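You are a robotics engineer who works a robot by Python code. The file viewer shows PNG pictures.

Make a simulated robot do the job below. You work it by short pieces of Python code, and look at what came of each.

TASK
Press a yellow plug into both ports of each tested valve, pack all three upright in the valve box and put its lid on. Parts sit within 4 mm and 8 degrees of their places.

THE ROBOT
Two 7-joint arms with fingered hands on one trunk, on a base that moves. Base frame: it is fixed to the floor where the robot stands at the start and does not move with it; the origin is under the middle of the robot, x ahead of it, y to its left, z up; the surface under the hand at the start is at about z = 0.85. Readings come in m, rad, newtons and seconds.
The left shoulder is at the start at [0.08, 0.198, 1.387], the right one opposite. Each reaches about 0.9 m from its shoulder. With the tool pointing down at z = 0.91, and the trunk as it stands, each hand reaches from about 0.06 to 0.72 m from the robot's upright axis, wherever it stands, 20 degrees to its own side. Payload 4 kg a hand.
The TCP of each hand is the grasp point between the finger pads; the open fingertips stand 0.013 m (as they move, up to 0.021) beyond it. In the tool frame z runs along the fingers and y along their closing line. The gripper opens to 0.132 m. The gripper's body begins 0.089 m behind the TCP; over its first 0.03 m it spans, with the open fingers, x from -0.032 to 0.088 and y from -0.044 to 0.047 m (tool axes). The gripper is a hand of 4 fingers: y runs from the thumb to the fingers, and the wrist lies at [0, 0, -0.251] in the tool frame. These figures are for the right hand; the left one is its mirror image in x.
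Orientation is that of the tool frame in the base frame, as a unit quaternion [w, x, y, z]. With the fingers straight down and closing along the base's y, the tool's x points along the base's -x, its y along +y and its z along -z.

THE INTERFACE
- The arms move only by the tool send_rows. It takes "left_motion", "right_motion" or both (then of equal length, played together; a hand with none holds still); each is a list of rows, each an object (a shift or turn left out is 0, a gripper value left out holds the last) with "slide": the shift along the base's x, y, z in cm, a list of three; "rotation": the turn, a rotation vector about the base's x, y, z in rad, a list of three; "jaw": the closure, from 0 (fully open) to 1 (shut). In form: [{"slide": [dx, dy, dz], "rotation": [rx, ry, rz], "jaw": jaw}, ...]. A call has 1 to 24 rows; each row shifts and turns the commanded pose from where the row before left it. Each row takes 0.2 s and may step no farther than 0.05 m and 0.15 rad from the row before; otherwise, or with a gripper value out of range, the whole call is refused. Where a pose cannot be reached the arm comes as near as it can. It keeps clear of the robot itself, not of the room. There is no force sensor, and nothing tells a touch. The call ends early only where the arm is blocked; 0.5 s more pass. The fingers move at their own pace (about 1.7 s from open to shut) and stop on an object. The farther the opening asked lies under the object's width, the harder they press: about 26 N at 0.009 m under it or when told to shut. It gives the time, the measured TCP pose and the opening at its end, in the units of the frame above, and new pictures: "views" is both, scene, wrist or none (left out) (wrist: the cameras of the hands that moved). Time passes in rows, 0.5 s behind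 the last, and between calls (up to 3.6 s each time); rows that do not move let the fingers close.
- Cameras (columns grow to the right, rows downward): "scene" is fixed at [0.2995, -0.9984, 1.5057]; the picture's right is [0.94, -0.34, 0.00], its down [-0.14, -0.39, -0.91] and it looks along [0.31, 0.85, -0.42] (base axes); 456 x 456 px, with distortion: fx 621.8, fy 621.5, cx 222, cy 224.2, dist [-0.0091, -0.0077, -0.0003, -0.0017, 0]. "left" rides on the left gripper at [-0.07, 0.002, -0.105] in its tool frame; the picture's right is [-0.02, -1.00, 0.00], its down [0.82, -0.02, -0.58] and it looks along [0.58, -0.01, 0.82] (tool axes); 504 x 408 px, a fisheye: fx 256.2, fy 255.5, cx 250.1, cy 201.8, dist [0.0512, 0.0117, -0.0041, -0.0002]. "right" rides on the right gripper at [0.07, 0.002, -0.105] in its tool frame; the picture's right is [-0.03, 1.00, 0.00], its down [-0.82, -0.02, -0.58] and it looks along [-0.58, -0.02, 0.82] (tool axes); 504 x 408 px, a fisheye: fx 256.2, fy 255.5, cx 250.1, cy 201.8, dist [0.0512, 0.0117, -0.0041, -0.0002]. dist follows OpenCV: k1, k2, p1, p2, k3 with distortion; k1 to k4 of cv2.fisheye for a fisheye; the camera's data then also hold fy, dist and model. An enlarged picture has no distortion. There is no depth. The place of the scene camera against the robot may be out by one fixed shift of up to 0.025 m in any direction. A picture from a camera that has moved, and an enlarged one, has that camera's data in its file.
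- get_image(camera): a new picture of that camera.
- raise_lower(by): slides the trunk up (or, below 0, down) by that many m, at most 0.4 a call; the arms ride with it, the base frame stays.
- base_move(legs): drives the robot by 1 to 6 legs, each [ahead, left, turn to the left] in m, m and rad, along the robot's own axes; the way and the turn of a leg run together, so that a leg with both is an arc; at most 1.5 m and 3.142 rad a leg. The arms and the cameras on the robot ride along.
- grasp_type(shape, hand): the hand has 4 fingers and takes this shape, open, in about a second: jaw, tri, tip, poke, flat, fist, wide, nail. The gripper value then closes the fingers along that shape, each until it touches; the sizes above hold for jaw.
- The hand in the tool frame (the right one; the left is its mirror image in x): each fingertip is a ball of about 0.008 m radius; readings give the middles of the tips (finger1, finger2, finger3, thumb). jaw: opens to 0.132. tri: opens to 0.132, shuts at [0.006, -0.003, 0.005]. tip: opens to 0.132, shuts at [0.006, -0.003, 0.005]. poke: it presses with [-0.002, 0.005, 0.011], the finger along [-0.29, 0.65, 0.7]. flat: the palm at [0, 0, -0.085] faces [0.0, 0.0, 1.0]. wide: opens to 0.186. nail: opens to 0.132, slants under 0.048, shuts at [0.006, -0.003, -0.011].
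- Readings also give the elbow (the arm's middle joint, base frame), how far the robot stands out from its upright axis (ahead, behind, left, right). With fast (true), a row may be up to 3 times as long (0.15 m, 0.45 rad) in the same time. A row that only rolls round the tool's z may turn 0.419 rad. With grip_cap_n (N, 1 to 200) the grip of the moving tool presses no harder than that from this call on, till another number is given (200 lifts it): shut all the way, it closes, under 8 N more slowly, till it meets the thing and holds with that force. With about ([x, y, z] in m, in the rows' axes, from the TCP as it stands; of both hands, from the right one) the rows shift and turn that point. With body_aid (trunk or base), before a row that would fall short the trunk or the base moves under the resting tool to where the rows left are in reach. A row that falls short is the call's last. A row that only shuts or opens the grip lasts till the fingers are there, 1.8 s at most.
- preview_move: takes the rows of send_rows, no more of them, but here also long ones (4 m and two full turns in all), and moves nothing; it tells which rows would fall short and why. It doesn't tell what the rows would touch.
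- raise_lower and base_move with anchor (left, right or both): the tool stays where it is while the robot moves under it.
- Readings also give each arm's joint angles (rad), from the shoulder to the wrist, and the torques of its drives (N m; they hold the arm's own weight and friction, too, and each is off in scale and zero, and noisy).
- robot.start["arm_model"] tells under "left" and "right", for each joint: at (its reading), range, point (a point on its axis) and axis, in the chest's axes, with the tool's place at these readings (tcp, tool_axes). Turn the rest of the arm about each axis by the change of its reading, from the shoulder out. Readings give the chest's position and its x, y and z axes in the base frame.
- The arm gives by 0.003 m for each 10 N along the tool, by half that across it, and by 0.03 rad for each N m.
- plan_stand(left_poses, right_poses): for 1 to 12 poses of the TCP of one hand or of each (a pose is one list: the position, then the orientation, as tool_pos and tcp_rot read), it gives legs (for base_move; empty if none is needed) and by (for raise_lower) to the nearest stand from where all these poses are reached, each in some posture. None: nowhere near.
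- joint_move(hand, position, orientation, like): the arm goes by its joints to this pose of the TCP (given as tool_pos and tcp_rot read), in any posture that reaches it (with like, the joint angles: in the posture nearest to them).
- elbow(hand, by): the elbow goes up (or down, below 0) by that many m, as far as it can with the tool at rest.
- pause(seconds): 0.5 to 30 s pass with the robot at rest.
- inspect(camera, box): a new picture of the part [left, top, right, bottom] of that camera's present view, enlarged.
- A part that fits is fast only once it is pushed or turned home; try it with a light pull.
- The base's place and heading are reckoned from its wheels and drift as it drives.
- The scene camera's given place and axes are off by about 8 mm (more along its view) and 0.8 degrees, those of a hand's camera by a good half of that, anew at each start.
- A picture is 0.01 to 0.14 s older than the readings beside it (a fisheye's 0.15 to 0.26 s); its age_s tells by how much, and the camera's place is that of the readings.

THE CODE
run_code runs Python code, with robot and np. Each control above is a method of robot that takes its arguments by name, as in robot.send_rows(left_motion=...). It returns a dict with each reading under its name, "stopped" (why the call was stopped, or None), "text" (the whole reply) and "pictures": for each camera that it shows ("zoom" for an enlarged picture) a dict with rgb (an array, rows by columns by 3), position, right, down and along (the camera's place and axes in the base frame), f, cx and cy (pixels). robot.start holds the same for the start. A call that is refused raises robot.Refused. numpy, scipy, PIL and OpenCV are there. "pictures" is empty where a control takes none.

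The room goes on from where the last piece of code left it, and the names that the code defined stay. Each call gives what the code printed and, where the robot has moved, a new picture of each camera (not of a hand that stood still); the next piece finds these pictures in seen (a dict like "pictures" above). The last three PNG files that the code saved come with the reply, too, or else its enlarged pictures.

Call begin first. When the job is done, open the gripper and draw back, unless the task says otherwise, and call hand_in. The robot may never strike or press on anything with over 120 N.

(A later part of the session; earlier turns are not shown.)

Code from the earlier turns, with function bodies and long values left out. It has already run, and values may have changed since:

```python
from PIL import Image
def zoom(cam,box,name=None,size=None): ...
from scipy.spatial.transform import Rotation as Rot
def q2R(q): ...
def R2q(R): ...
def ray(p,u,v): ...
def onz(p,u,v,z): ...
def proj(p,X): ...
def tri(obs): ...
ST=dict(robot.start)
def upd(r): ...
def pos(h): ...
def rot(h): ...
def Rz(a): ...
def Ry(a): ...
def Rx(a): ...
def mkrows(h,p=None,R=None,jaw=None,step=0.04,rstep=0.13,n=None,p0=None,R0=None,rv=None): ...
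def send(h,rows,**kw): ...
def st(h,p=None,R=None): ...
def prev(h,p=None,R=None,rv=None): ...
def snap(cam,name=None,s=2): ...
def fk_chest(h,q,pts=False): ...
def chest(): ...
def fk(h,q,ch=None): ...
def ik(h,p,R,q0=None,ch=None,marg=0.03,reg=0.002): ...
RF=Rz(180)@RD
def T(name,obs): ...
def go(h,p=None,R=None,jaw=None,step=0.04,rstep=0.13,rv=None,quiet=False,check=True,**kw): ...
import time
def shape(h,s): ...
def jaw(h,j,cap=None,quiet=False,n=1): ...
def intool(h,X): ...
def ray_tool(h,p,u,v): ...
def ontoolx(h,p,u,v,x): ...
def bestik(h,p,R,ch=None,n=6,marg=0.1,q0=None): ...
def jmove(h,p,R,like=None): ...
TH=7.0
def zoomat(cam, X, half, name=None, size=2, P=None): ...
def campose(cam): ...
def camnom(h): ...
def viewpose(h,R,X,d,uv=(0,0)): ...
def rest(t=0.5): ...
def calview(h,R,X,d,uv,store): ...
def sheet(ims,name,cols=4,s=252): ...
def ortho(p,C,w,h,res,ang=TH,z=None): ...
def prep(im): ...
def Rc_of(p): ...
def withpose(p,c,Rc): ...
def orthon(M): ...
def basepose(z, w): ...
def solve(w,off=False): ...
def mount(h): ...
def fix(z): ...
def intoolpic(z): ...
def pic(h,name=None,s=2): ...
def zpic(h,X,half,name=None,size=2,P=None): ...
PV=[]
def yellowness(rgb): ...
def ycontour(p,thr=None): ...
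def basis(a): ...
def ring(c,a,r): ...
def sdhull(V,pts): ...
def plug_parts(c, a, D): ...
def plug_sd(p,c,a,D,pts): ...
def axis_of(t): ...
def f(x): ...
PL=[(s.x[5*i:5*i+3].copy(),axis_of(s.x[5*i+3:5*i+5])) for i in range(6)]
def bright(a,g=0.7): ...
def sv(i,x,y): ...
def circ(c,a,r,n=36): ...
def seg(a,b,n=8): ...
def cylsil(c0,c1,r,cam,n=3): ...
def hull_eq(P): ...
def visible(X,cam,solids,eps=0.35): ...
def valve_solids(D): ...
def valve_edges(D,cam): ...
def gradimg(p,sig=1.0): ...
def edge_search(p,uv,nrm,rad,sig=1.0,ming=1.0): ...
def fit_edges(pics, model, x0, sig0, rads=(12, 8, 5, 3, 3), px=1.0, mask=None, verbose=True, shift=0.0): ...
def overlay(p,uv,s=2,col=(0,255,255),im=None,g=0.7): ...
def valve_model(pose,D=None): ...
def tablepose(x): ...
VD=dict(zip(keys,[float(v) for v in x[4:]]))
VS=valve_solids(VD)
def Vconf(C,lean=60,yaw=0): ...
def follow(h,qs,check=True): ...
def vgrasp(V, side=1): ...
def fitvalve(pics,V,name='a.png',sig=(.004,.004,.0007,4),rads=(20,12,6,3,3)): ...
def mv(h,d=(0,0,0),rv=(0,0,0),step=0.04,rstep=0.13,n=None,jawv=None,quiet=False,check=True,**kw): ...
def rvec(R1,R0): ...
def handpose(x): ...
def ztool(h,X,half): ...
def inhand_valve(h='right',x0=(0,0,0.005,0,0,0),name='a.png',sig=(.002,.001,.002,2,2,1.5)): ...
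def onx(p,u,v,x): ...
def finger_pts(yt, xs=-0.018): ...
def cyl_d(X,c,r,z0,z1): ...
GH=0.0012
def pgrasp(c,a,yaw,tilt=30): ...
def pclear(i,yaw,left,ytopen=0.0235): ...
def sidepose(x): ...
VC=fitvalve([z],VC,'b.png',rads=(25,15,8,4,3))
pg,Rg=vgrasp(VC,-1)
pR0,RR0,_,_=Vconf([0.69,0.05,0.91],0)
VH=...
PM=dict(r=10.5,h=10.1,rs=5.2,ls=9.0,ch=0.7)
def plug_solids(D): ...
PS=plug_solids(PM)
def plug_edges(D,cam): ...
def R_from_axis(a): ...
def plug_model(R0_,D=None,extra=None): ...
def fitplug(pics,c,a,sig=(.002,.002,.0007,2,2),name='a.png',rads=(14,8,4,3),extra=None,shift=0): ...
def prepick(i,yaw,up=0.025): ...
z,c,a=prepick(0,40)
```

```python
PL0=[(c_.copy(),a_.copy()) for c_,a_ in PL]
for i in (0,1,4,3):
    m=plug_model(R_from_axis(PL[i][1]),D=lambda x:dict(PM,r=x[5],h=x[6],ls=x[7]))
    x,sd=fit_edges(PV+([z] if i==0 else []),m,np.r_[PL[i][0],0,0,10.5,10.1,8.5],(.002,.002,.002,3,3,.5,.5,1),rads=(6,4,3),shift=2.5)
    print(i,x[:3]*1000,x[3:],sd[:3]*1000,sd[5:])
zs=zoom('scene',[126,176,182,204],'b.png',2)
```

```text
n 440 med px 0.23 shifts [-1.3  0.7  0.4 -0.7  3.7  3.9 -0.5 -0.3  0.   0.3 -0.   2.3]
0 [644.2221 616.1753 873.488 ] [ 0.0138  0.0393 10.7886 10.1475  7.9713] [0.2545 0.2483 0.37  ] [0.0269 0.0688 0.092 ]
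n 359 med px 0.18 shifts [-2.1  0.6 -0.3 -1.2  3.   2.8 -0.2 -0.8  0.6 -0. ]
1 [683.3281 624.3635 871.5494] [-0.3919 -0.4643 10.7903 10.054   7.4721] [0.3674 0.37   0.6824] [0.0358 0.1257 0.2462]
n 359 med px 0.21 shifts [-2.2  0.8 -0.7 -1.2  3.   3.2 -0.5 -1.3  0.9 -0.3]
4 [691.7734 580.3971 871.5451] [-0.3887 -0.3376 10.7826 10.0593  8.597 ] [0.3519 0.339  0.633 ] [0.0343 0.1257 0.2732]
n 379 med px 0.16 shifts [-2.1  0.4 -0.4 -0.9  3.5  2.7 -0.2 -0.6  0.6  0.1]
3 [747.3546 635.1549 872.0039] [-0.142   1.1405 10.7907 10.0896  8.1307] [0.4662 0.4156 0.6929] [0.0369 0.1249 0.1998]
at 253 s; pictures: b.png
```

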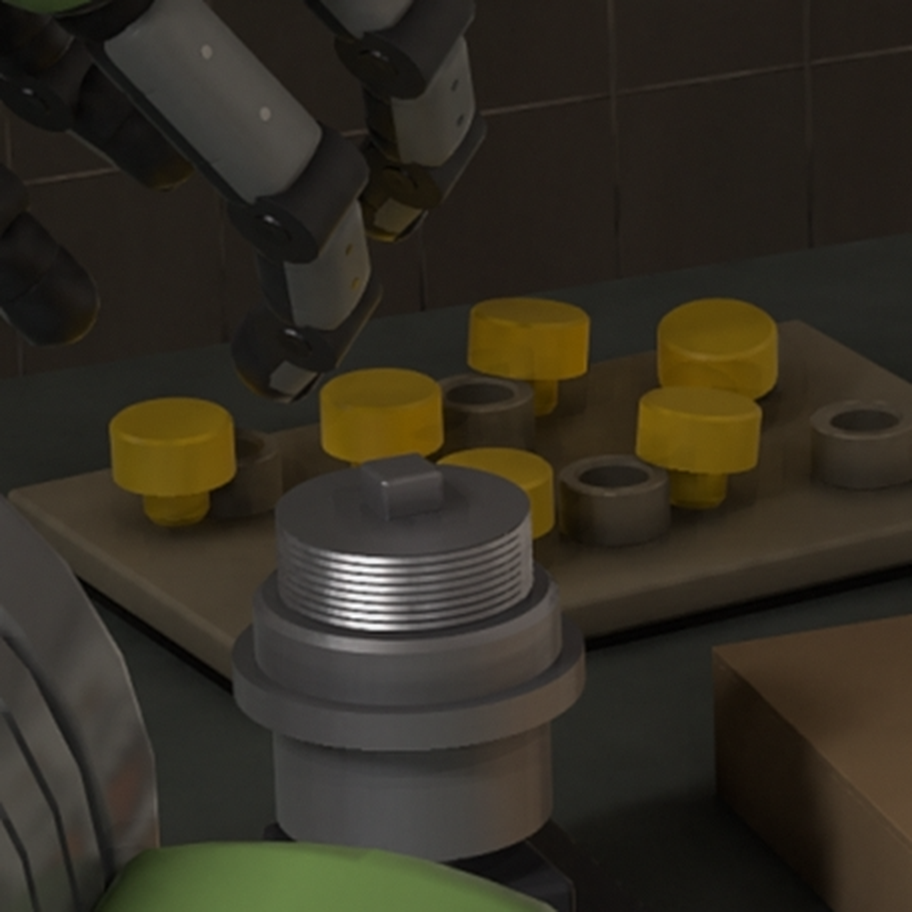

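```python
PM=dict(r=10.79,h=10.05,rs=5.7,ls=8.0,ch=0.9); PS=plug_solids(PM)
def plug_edges(D,cam):
    z=(0,0,1); h=D['h']/2; E=[circ((0,0,h-0.35),z,D['r']-0.25,40),circ((0,0,-h+0.35),z,D['r']-0.25,40),circ((0,0,-h-D['ls']+0.3),z,D['rs']-0.9,28)]
    E+=cylsil((0,0,-h+1),(0,0,h-1),D['r'],cam,5); E+=cylsil((0,0,-h),(0,0,-h-D['ls']+2),D['rs'],cam,6)
    return np.vstack([e[0] for e in E]),np.vstack([e[1] for e in E])
for i in range(6): PL[i]=(PL0[i][0]+[0.0002,0.0004,0],PL0[i][1])
c,a=fitplug([z],*PL[0],name=None,sig=(.0015,.0015,.0005,1,1))
p,R=pgrasp(c,a,40)
mv('left',p-z['TP'],rvec(R,z['TR']),step=0.008); rest()
RP=np.array([[np.cos(np.radians(30)),0,0.5],[0,-1,0],[0.5,0,-np.cos(np.radians(30))]])  # plug frame in the left tool frame
PIN=np.array([-0.018,0,0.005])
def inhand_plug(c0=None,a0=None,name='a.png',sig=(.0015,.0015,.0015,4,4),rads=(14,8,4,3)):
    c0=PIN-RP[:,2]*GH if c0 is None else c0; a0=RP[:,2] if a0 is None else a0
    z=ztool('left',PIN,50); c,a=fitplug([intoolpic(z)],c0,a0,sig=sig,name=name,rads=rads)
    print('  from pinch, plug axes (mm)',RP.T@(c-PIN)*1000,'tilt',np.degrees(RP.T@a)[:2]); return c,a
ch_,ah_=inhand_plug()
```

```text
n 70 med px 0.34 shifts [0. 0.]
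plug [643.9864 615.9906 874.0918] d [-0.4037 -0.3426  0.6642] axis [-0.026  -0.0184  0.9995] dtilt [-0.0741 -0.1158] sd [0.1512 0.1235 0.1587] [0.2419 0.236 ]
left pos [0.654  0.6243 0.8907] open 0.0313 J [ 0.25 -0.54  0.87  1.4   0.23 -1.43 -0.82]
n 75 med px 0.38 shifts [0. 0.]
plug [-19.1717   0.2314   6.6822] d [-0.5717  0.2314  0.6429] axis [ 0.4939 -0.0017 -0.8695] dtilt [0.0993 0.4017] sd [0.0886 0.0257 0.1878] [0.207  0.1581]
  from pinch, plug axes (mm) [-0.1736 -0.2314 -2.0426] tilt [-0.4017  0.0993]
at 254 s; pictures: scene, left, a.png
```

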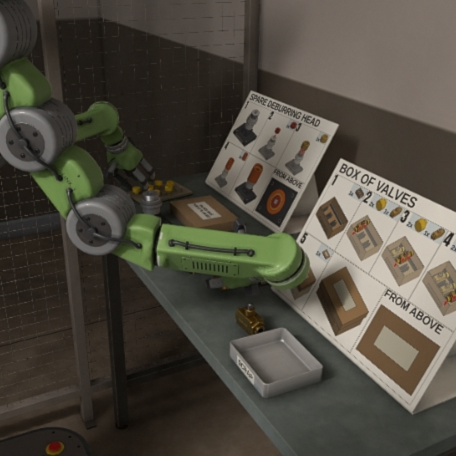

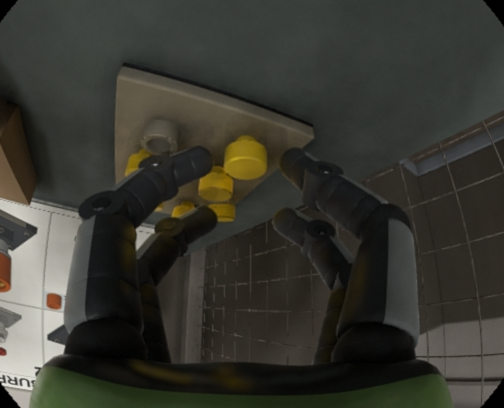

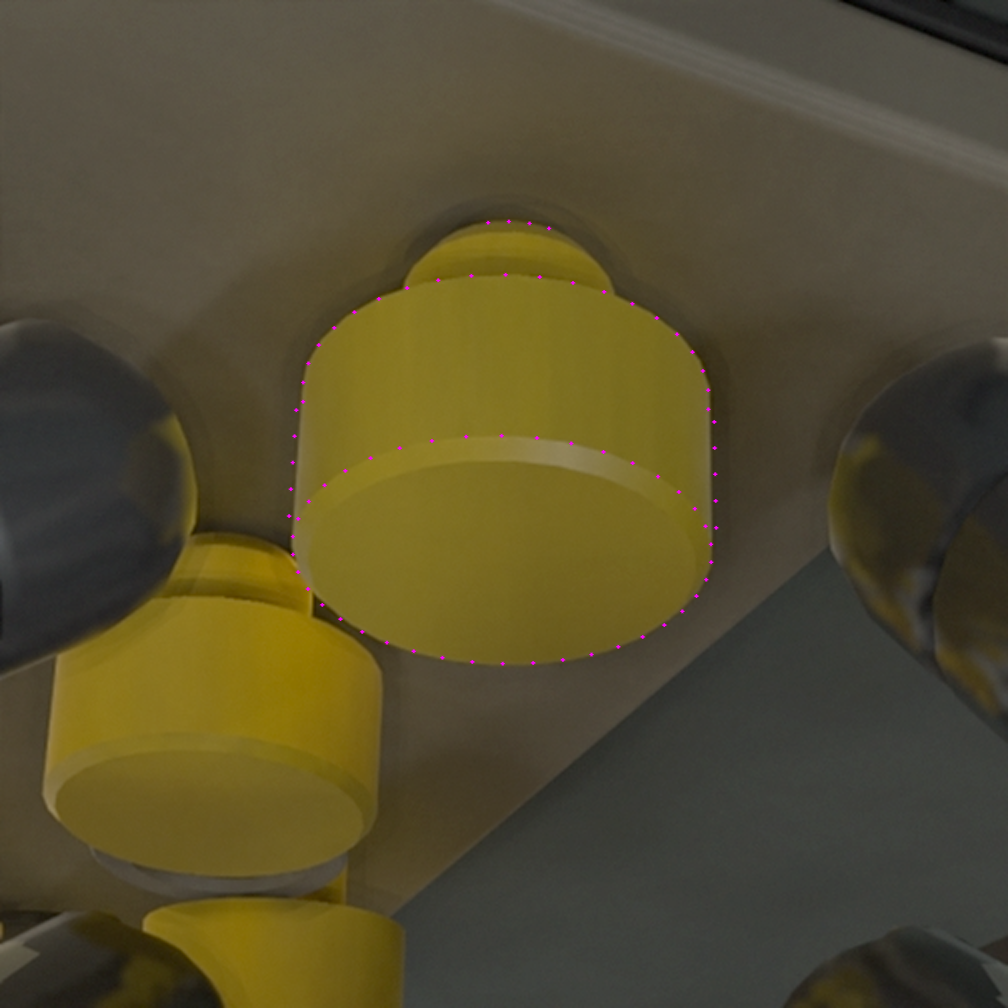

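```python
def center_on(c,want=(0,0,-0.0005)):
    d=rot('left')@(c-(PIN+RP@np.array(want))); mv('left',d,quiet=True); return d
print(center_on(ch_)*1000); rest()
ch_,ah_=inhand_plug(name=None)
jaw('left',1,cap=4); jaw('left',1,n=3)
ch_,ah_=inhand_plug(ch_,ah_,name='b.png')
jaw('left',1,cap=200); jaw('left',1,n=3)
ch_,ah_=inhand_plug(ch_,ah_,name=None)
mv('left',[0,0,0.02],step=0.006); rest()
ch_,ah_=inhand_plug(ch_,ah_)
```

```text
[ 0.0506 -0.262  -1.5467]
n 76 med px 0.36 shifts [0. 0.]
plug [-18.2238  -0.2283   4.651 ] d [ 0.3762 -0.2283 -1.3882] axis [ 0.4932 -0.0022 -0.8699] dtilt [0.1244 0.4484] sd [0.0887 0.0262 0.1837] [0.2059 0.1519]
  from pinch, plug axes (mm) [-0.3683  0.2283  0.1903] tilt [-0.4484  0.1244]
jaw 1 0.0135 [[-0.0181, 0.0178, 0.0043], [0.0177, 0.0084, 0.0055], [0.0174, -0.0077, 0.0053], [-0.0189, -0.0184, 0.0053]]
jaw 1 0.0112 [[-0.0181, 0.0158, 0.0056], [0.0184, 0.0059, 0.0046], [0.0182, -0.0059, 0.0046], [-0.018, -0.016, 0.0046]]
n 64 med px 0.36 shifts [0. 0.]
plug [-18.683   -0.036    3.4955] d [-0.4592  0.1923 -1.1556] axis [ 0.4249 -0.0531 -0.9037] dtilt [2.9248 4.3667] sd [0.1125 0.0305 0.216 ] [0.2467 0.2007]
  from pinch, plug axes (mm) [-1.3437  0.036   0.9615] tilt [-4.8069  3.0445]
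jaw 1 0.0111 [[-0.0177, 0.0144, 0.0047], [0.0183, 0.0047, 0.0031], [0.0182, -0.0044, 0.0037], [-0.018, -0.0153, 0.0038]]
jaw 1 0.0112 [[-0.0177, 0.0144, 0.0047], [0.0183, 0.0047, 0.0031], [0.0182, -0.0044, 0.0037], [-0.0175, -0.0144, 0.0035]]
n 64 med px 0.34 shifts [0. 0.]
plug [-18.7235   0.5515   2.4055] d [-0.0405  0.5874 -1.09  ] axis [ 0.4248 -0.029  -0.9048] dtilt [-1.3832  0.0307] sd [0.1045 0.0261 0.2008] [0.2205 0.1944]
  from pinch, plug axes (mm) [-1.9238 -0.5515  1.8852] tilt [-4.8422  1.6626]
left pos [0.6545 0.6233 0.9078] open 0.0112 J [ 0.24 -0.56  0.91  1.42  0.25 -1.48 -0.8 ]
n 68 med px 0.37 shifts [0. 0.]
plug [-18.6869   0.5665   2.4715] d [0.0366 0.0151 0.0661] axis [ 0.4246 -0.0301 -0.9049] dtilt [0.0624 0.0134] sd [0.0995 0.025  0.1937] [0.2223 0.1937]
  from pinch, plug axes (mm) [-1.8591 -0.5665  1.8462] tilt [-4.8554  1.725 ]
at 261 s; pictures: scene, left, b.png, a.png
```

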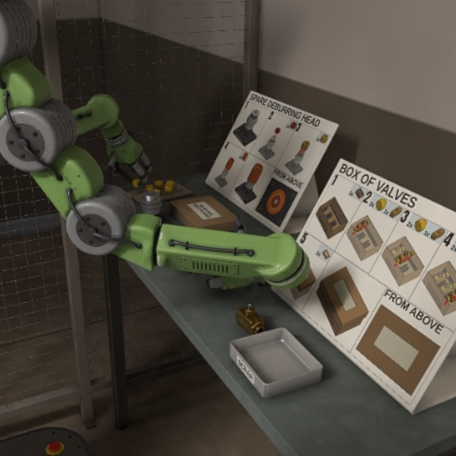

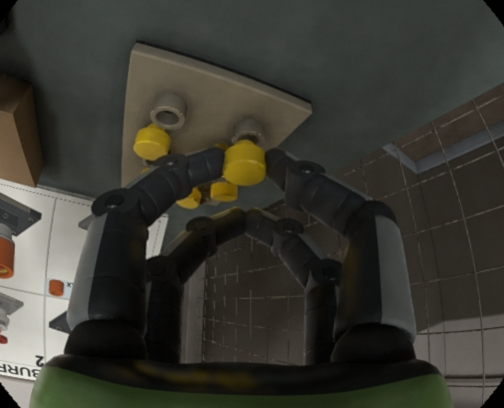

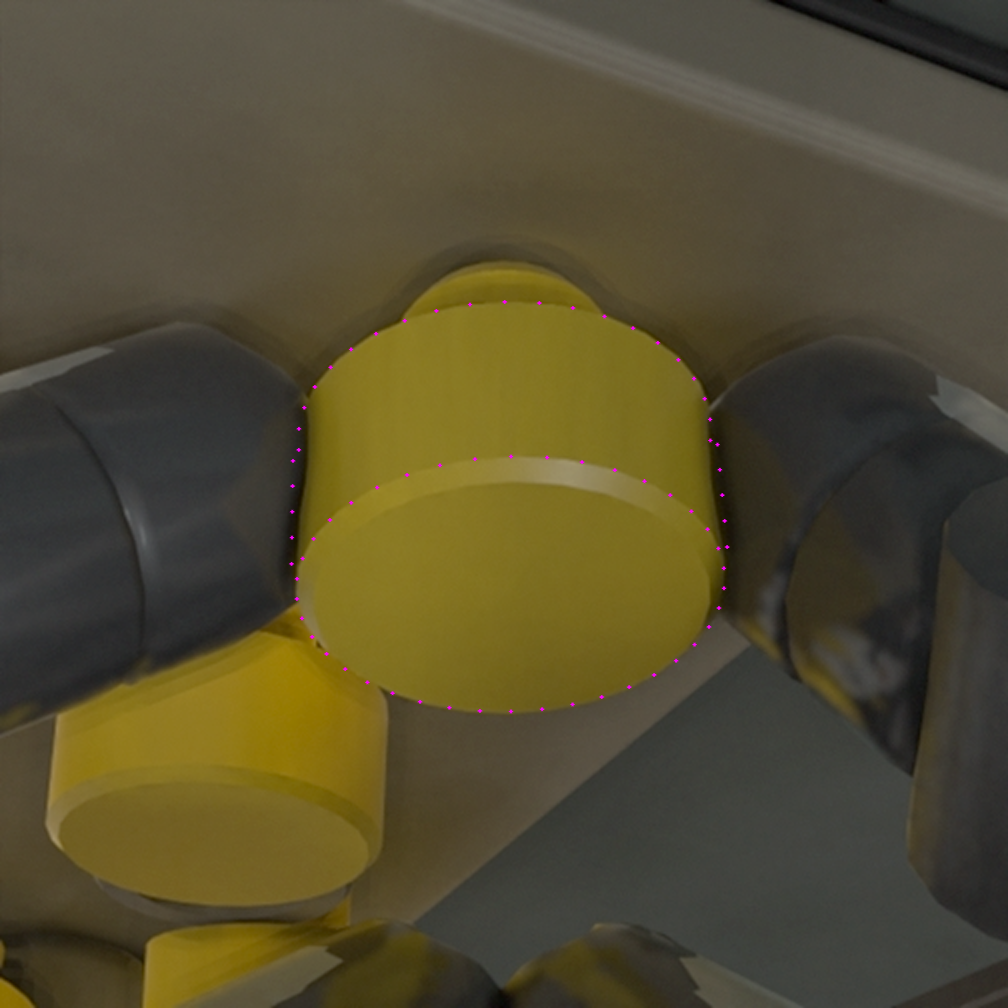

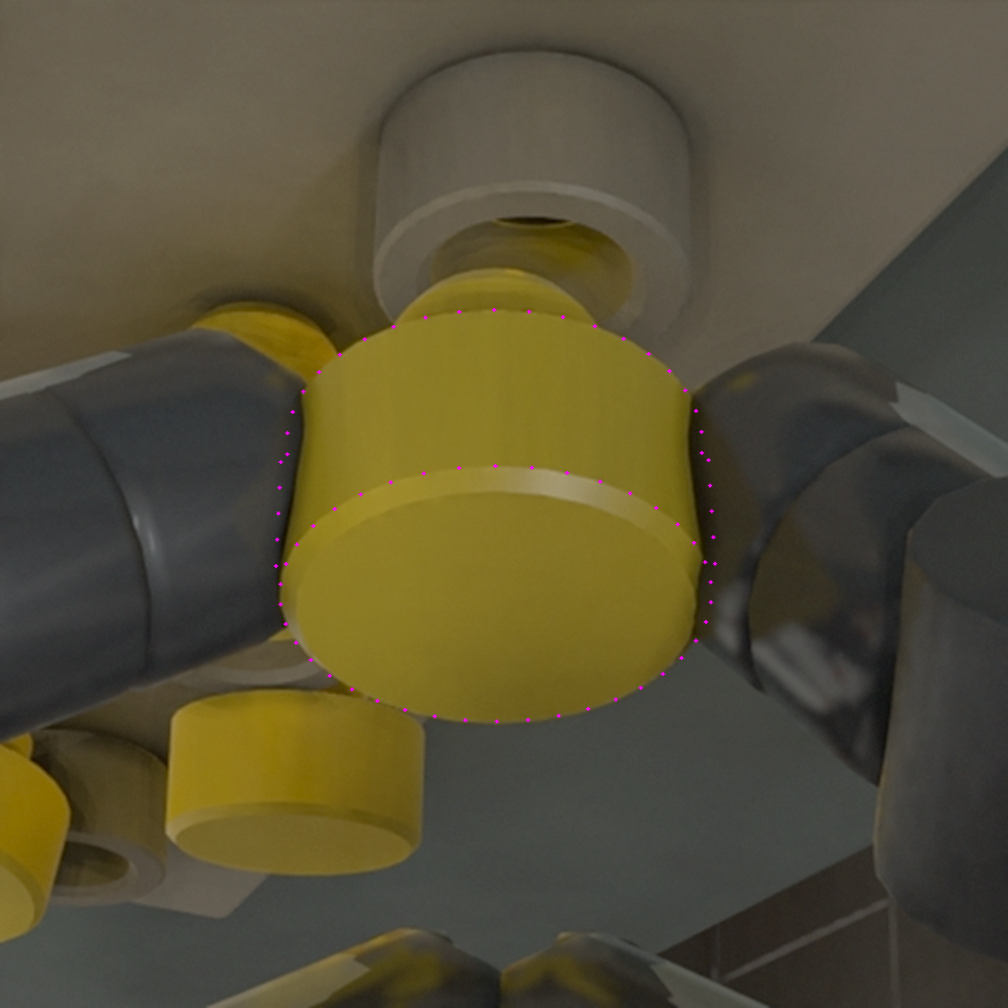

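```python
def left_for(portW,aW,RRw,c,a,gap):
    # left tool pose that puts the held plug (c,a in the left tool frame) on the port's axis with the head 'gap' short of home
    yL=np.cross(aW,RRw[:,2]); yL/=np.linalg.norm(yL)      # closing line across the valve
    W=np.array([np.cross(yL,aW),yL,aW]).T
    yt=np.array([0,1.,0]); yt-=a*(a@yt); yt/=np.linalg.norm(yt); Tm=np.array([np.cross(yt,a),yt,a]).T
    R=W@Tm.T
    return portW+aW*(PM['h']/2000+gap)-R@c,R
def port_world(VH,TP=None,TR=None):
    TP=pos('right') if TP is None else TP; TR=rot('right') if TR is None else TR
    c,R=handpose(VH); return TP+TR@(c+R[:,0]*VD['px']/1000),TR@R[:,0]
pw,aw=port_world(VH); pL,RL=left_for(pw,aw,rot('right'),ch_,ah_,0.04); print(pw,aw,pL,RL)
SL=dict(step=0.02,rstep=0.08)
go('left',[0.66,0.60,1.02],None,**SL)
go('left',[0.68,0.48,1.02],Rz(TH-90)@RF@Ry(35),**SL)
go('left',[0.68,0.25,1.02],Rz(TH-90)@RF@Ry(45),**SL)
inhand_plug(ch_,ah_)
```

```text
[0.6905 0.0686 0.9295] [-0.055   0.5035  0.8623] [0.6893 0.0828 0.9851] [[ 0.0565 -0.9911  0.1203]
 [-0.5628 -0.1311 -0.8161]
 [ 0.8246 -0.0216 -0.5653]]
left pos [0.6594 0.6005 1.0202] open 0.0112 J [ 0.17 -0.62  1.17  1.51  0.39 -1.87 -0.62] perr [-0.6  0.5  0.2]
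left pos [0.6824 0.4793 1.0191] open 0.0112 J [ 0.33 -0.13  1.22  0.79  1.79 -2.69 -2.08] perr [ 2.4 -0.7 -0.9] rerr [-0.25  0.38  0.44]
left pos [0.6773 0.2508 1.0203] open 0.0112 J [-0.13 -0.31  1.1   1.13  1.53 -2.15 -2.07] perr [-2.7  0.8  0.3] rerr [ 0.19  0.   -0.24]
n 67 med px 0.57 shifts [0. 0.]
plug [-18.6034   0.6132   2.7315] d [0.0836 0.0467 0.26  ] axis [ 0.4236 -0.0193 -0.9056] dtilt [-0.6192  0.0668] sd [0.1172 0.0286 0.2234] [0.2296 0.2169]
  from pinch, plug axes (mm) [-1.6568 -0.6132  1.6629] tilt [-4.9233  1.1059]
at 272 s; pictures: scene, left, a.png
```

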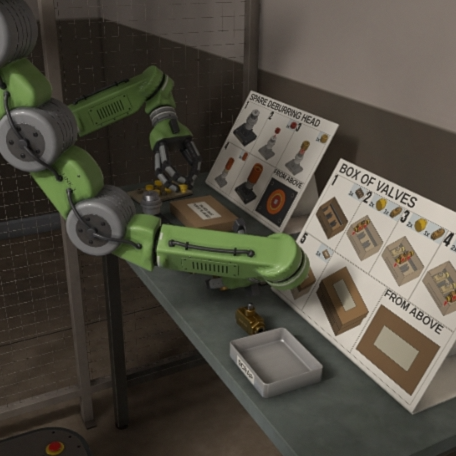

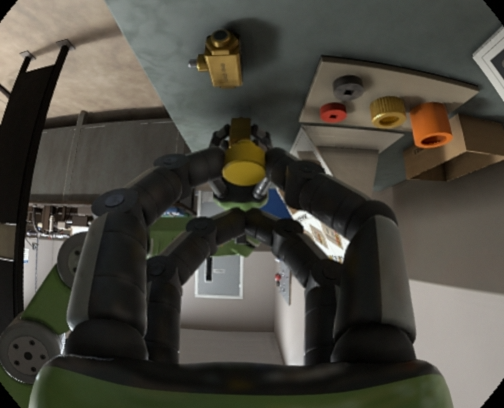

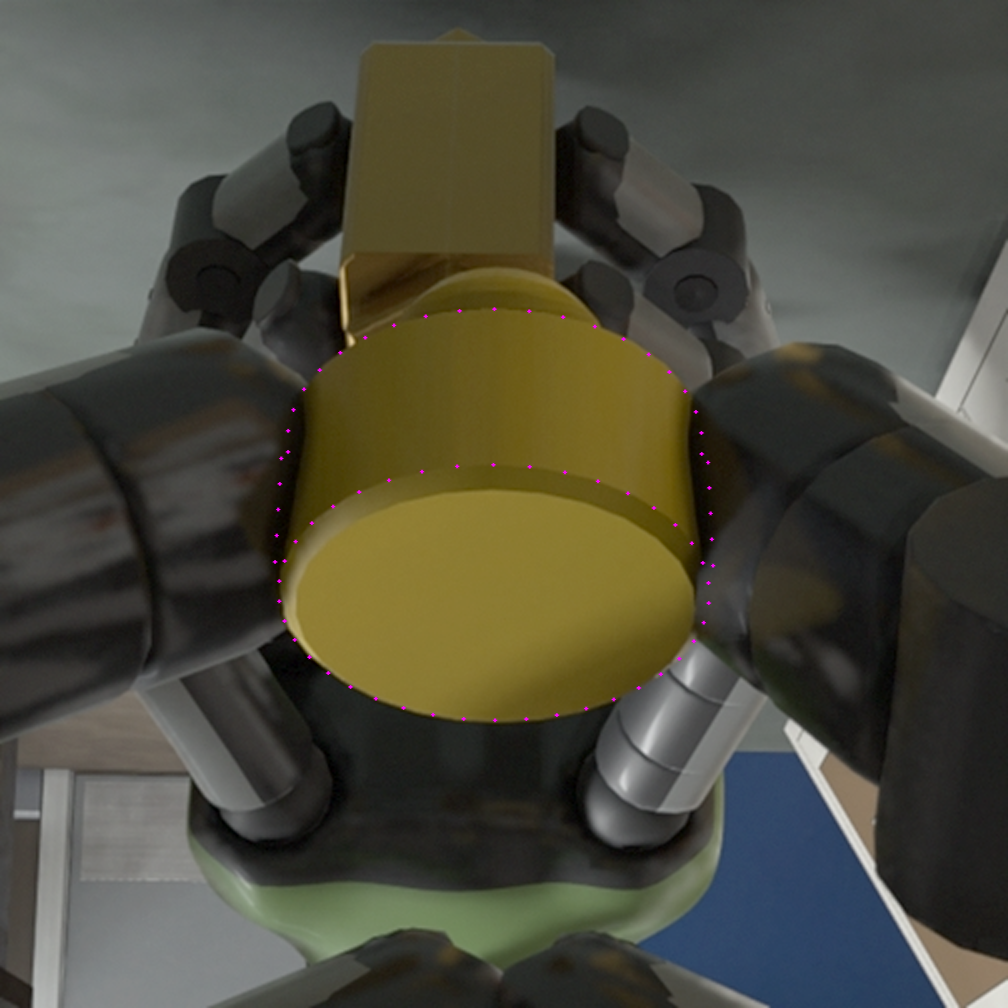

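```python
go('left',pL,RL,**SL)
pL,RL=left_for(pw,aw,rot('right'),ch_,ah_,0.02)
go('left',pL,RL,step=0.01); rest()
zr=ztool('right',np.array([0.04,0,0.003]),70); zl=ztool('left',PIN-RP[:,2]*0.018,70)
sheet([bright(zr['rgb']),bright(zl['rgb'])],'a.png',2,900)
```

```text
left pos [0.6887 0.0816 0.9852] open 0.0112 J [-0.46 -0.13  0.81  1.07  1.31 -1.53 -2.28] perr [-0.6 -1.2  0.1] rerr [-0.    0.05 -0.22]
left pos [0.6927 0.0727 0.9675] open 0.0112 J [-0.48 -0.1   0.76  1.04  1.29 -1.46 -2.33] perr [ 2.3 -0.1 -0.4] rerr [-0.2  -0.39  0.37]
at 275 s; pictures: scene, left, a.png
```

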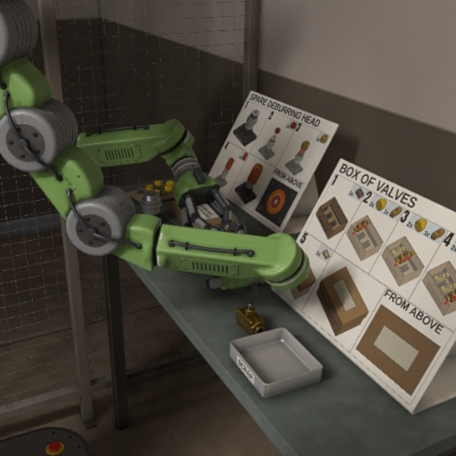

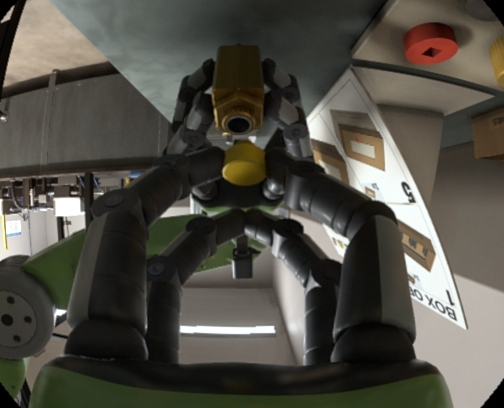

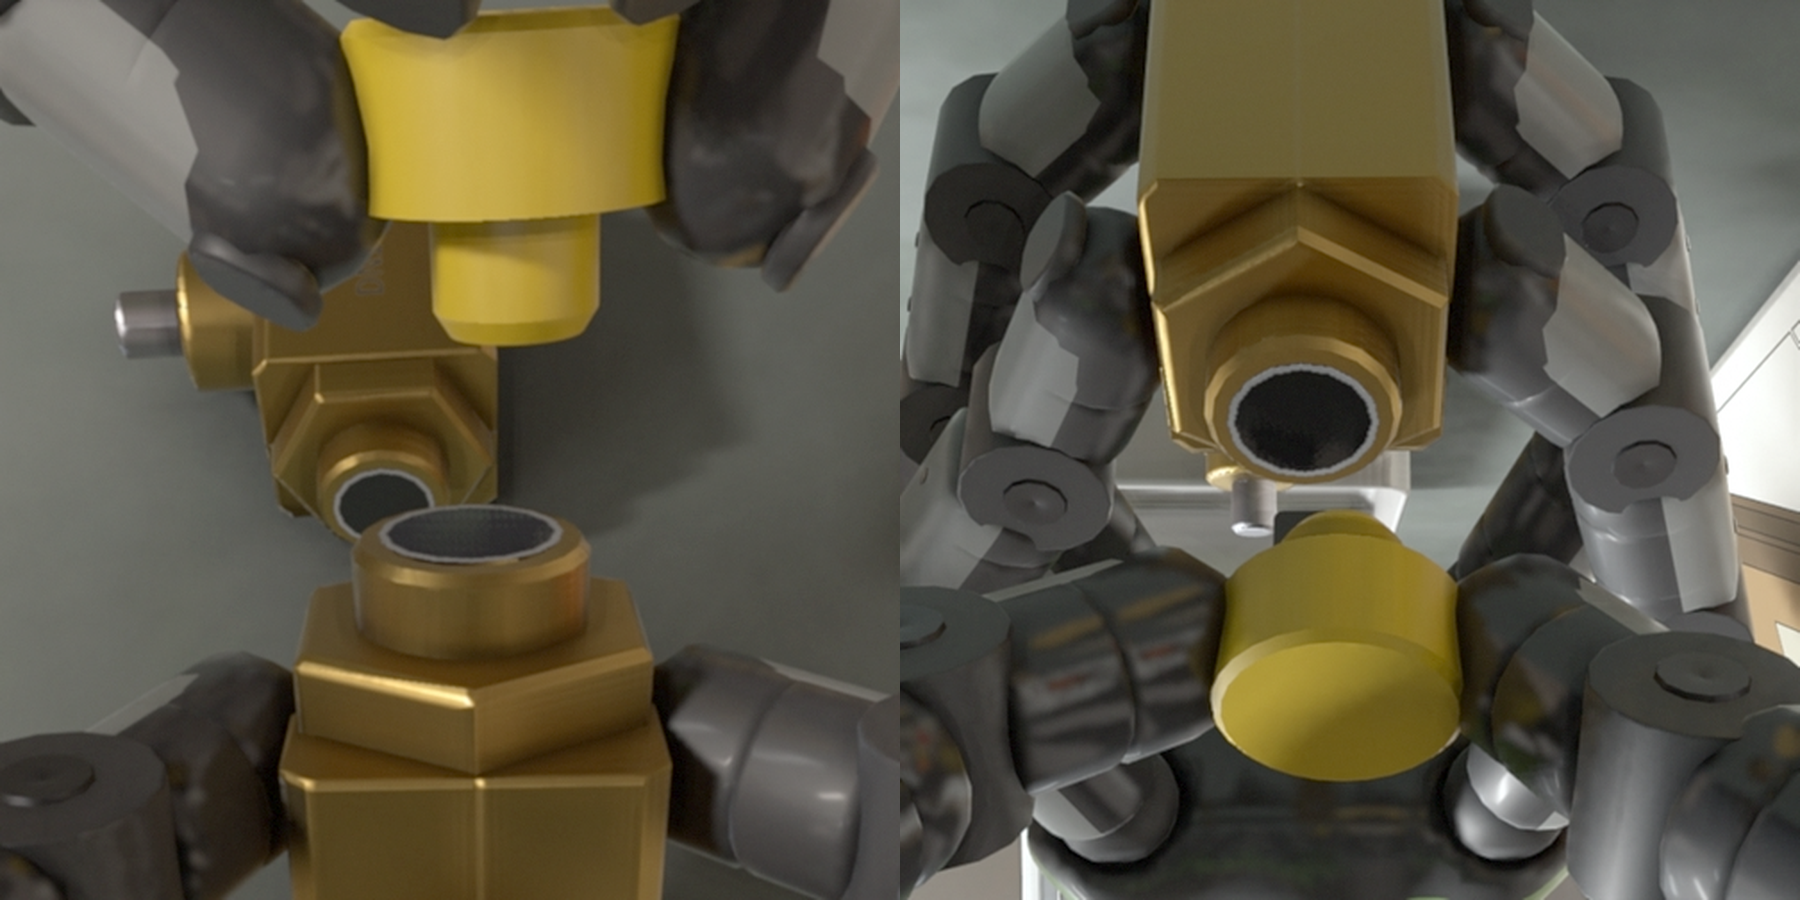

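```python
def plug_edges2(D,cam):
    z=(0,0,1); h=D['h']/2; hb=-h-D['ls']
    E=[circ((0,0,h-D['ch']),z,D['r'],48),circ((0,0,h),z,D['r']-D['ch'],40),circ((0,0,-h),z,D['r'],48),circ((0,0,hb),z,D['rs']-D['tc'],28),circ((0,0,hb+D['tl']),z,D['rs'],24)]
    E=[(X[k],Tn[k]) for j,(X,Tn) in enumerate(E) for k in [(abs(X[:,1])<8.3) if j in(0,2) else np.ones(len(X),bool)]]
    E+=cylsil((0,0,-h),(0,0,hb+D['tl']),D['rs'],cam,8)
    return np.vstack([e[0] for e in E]),np.vstack([e[1] for e in E])
PM.update(rs=5.5,ls=8.0,tc=1.1,tl=1.3,ch=0.9)
def plug_solids2(D):
    z=(0,0,1); h=D['h']/2; hb=-h-D['ls']
    return [hull_eq(np.vstack([circ((0,0,-h),z,D['r'],32)[0],circ((0,0,h-D['ch']),z,D['r'],32)[0],circ((0,0,h),z,D['r']-D['ch'],32)[0]])),
            hull_eq(np.vstack([circ((0,0,0),z,D['rs'],24)[0],circ((0,0,hb+D['tl']),z,D['rs'],24)[0],circ((0,0,hb),z,D['rs']-D['tc'],24)[0]]))]
PS2=plug_solids2(PM)
def rvd(v): return Rot.from_rotvec(np.radians(v)).as_matrix()
def relfit(VH,cL,aL,name='a.png',dims=False,rads=(22,12,6,3,3),held=True,plug0=None):
    # everything in the right tool frame; returns plug pose in the valve frame (mm, deg)
    zr=ztool('right',np.array([0.036,0,0.003]),70); zl=ztool('left',PIN-RP[:,2]*0.014,70)
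    pr=intoolpic(zr); pl=intoolpic(zl); pr['k']='r'; pl['k']='l'
    R_RL=zr['TR'].T@zl['TR']; t_RL=zr['TR'].T@(zl['TP']-zr['TP'])
    yt=np.array([0,1.,0]); yt-=aL*(aL@yt); yt/=np.linalg.norm(yt); Rp0=np.array([np.cross(yt,aL),yt,aL]).T
    def parts(x):
        cv,Rv=handpose(x[:6]); dR=rvd(x[9:12]); Rl=dR@R_RL; piv=t_RL+R_RL@cL
        tl=piv+x[6:9]-Rl@cL
        cp=x[12:15]; Rp=Rp0@rvd([x[15],x[16],0])
        return cv,Rv,tl,Rl,cp,Rp
    def m(x,p,wantvis):
        cv,Rv,tl,Rl,cp,Rp=parts(x); D=dict(PM,**dict(zip(('rs','ls','tc','tl','ch'),x[17:]))) if dims else PM
        if p['k']=='r': cp,Rp=tl+Rl@cp,Rl@Rp
        else: cv,Rv=Rl.T@(cv-tl),Rl.T@Rv
        camv=Rv.T@(p['position']-cv)*1000; camp=Rp.T@(p['position']-cp)*1000
        Xv,Tv=valve_edges(VD,camv); Xp,Tp=plug_edges2(D,camp); Xvw=cv+Xv@Rv.T/1000; Xpw=cp+Xp@Rp.T/1000; vis=None
        if wantvis:
            v1=visible(Xv,camv,VS)&visible((Xvw-cp)@Rp*1000,camp,PS2,-0.3)&(Xv[:,0]>-15)
            v2=visible(Xp,camp,PS2,0.12)&visible((Xpw-cv)@Rv*1000,camv,VS,-0.3)
            vis=np.r_[v1,v2]
        return np.vstack([Xvw,Xpw]),np.vstack([Tv@Rv.T,Tp@Rp.T]),vis
    x0=np.r_[VH,np.zeros(6),cL,0,0]; sg=np.r_[[.0005]*3,[.7]*3,[.002]*3,[.3]*3,[.0007]*3,[2]*2]
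    if dims: x0=np.r_[x0,[PM[k] for k in('rs','ls','tc','tl','ch')]]; sg=np.r_[sg,[.4]*5]
    x,sd=fit_edges([pr,pl],m,x0,sg,rads=rads)
    cv,Rv,tl,Rl,cp,Rp=parts(x); c=Rv.T@(tl+Rl@cp-cv)*1000; a=Rv.T@Rl@Rp[:,2]
    tip=c-a*(PM['h']/2+PM['ls']); gap=c[0]-PM['h']/2-VD['px']
    print(f"gap {gap:.2f}  tip y,z {tip[1]:.2f} {tip[2]:.2f}  head y,z {c[1]:.2f} {c[2]:.2f} tilt y,z {np.degrees(a[1]):.1f} {np.degrees(a[2]):.1f} | valve in hand {np.round(x[:3]*1000,2)} {np.round(x[3:6],1)} | kin {np.round(x[6:9]*1000,1)} | plug in hand {np.round(RP.T@(cp-PIN)*1000,2)} {np.round(np.degrees(RP.T@Rp[:,2])[:2],1)}")
    if dims: print(x[17:])
    if name:
        ims=[]
        for p in(pr,pl): X,_,vis=m(x,p,True); ims.append(overlay(p,proj(p,X[vis]),col=(255,0,255)))
        sheet(ims,name,2,900)
    return dict(VH=x[:6],cL=cp,aL=Rp[:,2],c=c,a=a,tip=tip,gap=gap,RvW=zr['TR']@Rv,x=x,zl=zl,zr=zr)
t0=time.time(); F=relfit(VH,ch_,ah_,dims=True); print(time.time()-t0)
```

```text
n 307 med px 0.48 shifts [0. 0. 0. 0.]
gap 21.88  tip y,z -3.27 1.18  head y,z -2.94 1.32 tilt y,z 1.4 0.6 | valve in hand [-0.52  1.05  3.67] [ 0.5 -0.7  0.3] | kin [-0.3 -1.  -2.9] | plug in hand [-2.1  -0.55  2.35] [-3.5  0.8]
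[5.5852 8.0043 0.9169 1.0055 0.8889]
20.207074403762817
at 275 s; pictures: a.png
```

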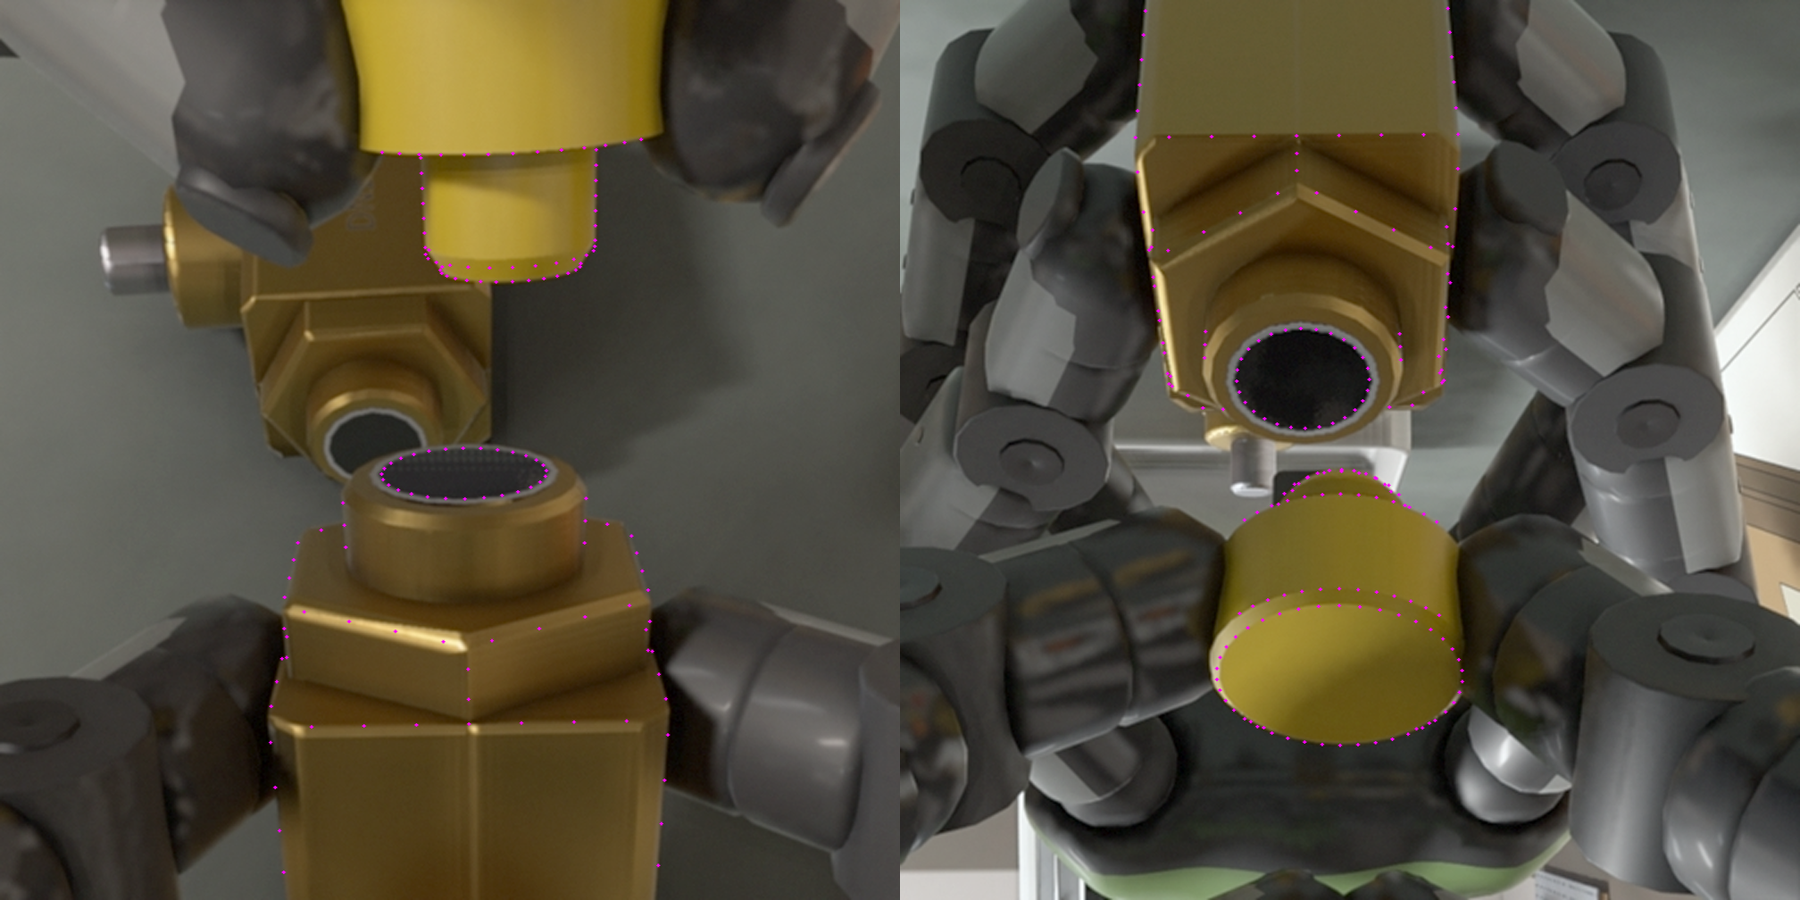

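```python
PM.update(rs=5.6,ls=8.0,tc=0.95,tl=1.0,ch=0.9); PS2=plug_solids2(PM)
def servo(F,gap,gain=1.0,rotgain=1.0,lat=True,step=0.004):
    Rv=F['RvW']; tipdes=np.array([VD['px']+gap-PM['ls'],0,0]); d=tipdes-F['tip']; d[1:]*=gain if lat else 0
    rv=np.cross(F['a'],[1,0,0])*rotgain; rvW=Rv@rv; dW=Rv@d/1000
    tipL=F['cL']-F['aL']*(PM['h']/2+PM['ls'])/1000; arm=F['zl']['TR']@tipL
    dW=dW-np.cross(rvW,arm)
    mv('left',dW,rvW,step=step,quiet=True); rest()
def refit(F,**k): return relfit(F['VH'],F['cL'],F['aL'],**{'rads':(14,7,3,3),**k})
servo(F,13); F=refit(F,name=None)
servo(F,9.5); F=refit(F)
```

```text
n 332 med px 0.48 shifts [0. 0. 0. 0.]
gap 13.04  tip y,z 0.86 -0.35  head y,z 0.87 -0.25 tilt y,z 0.0 0.4 | valve in hand [-0.5   0.99  3.6 ] [ 0.6 -0.7  0.4] | kin [-0.1 -1.2 -3.4] | plug in hand [-2.37 -0.48  2.49] [-3.3  0.6]
n 322 med px 0.59 shifts [0. 0. 0. 0.]
gap 8.97  tip y,z -0.56 -0.38  head y,z -0.51 -0.67 tilt y,z 0.2 -1.2 | valve in hand [-0.22  1.02  3.81] [0.6 0.3 0.2] | kin [ 0.3 -0.8 -2. ] | plug in hand [-2.22 -0.49  2.4 ] [-3.3  0.5]
at 278 s; pictures: scene, left, a.png
```

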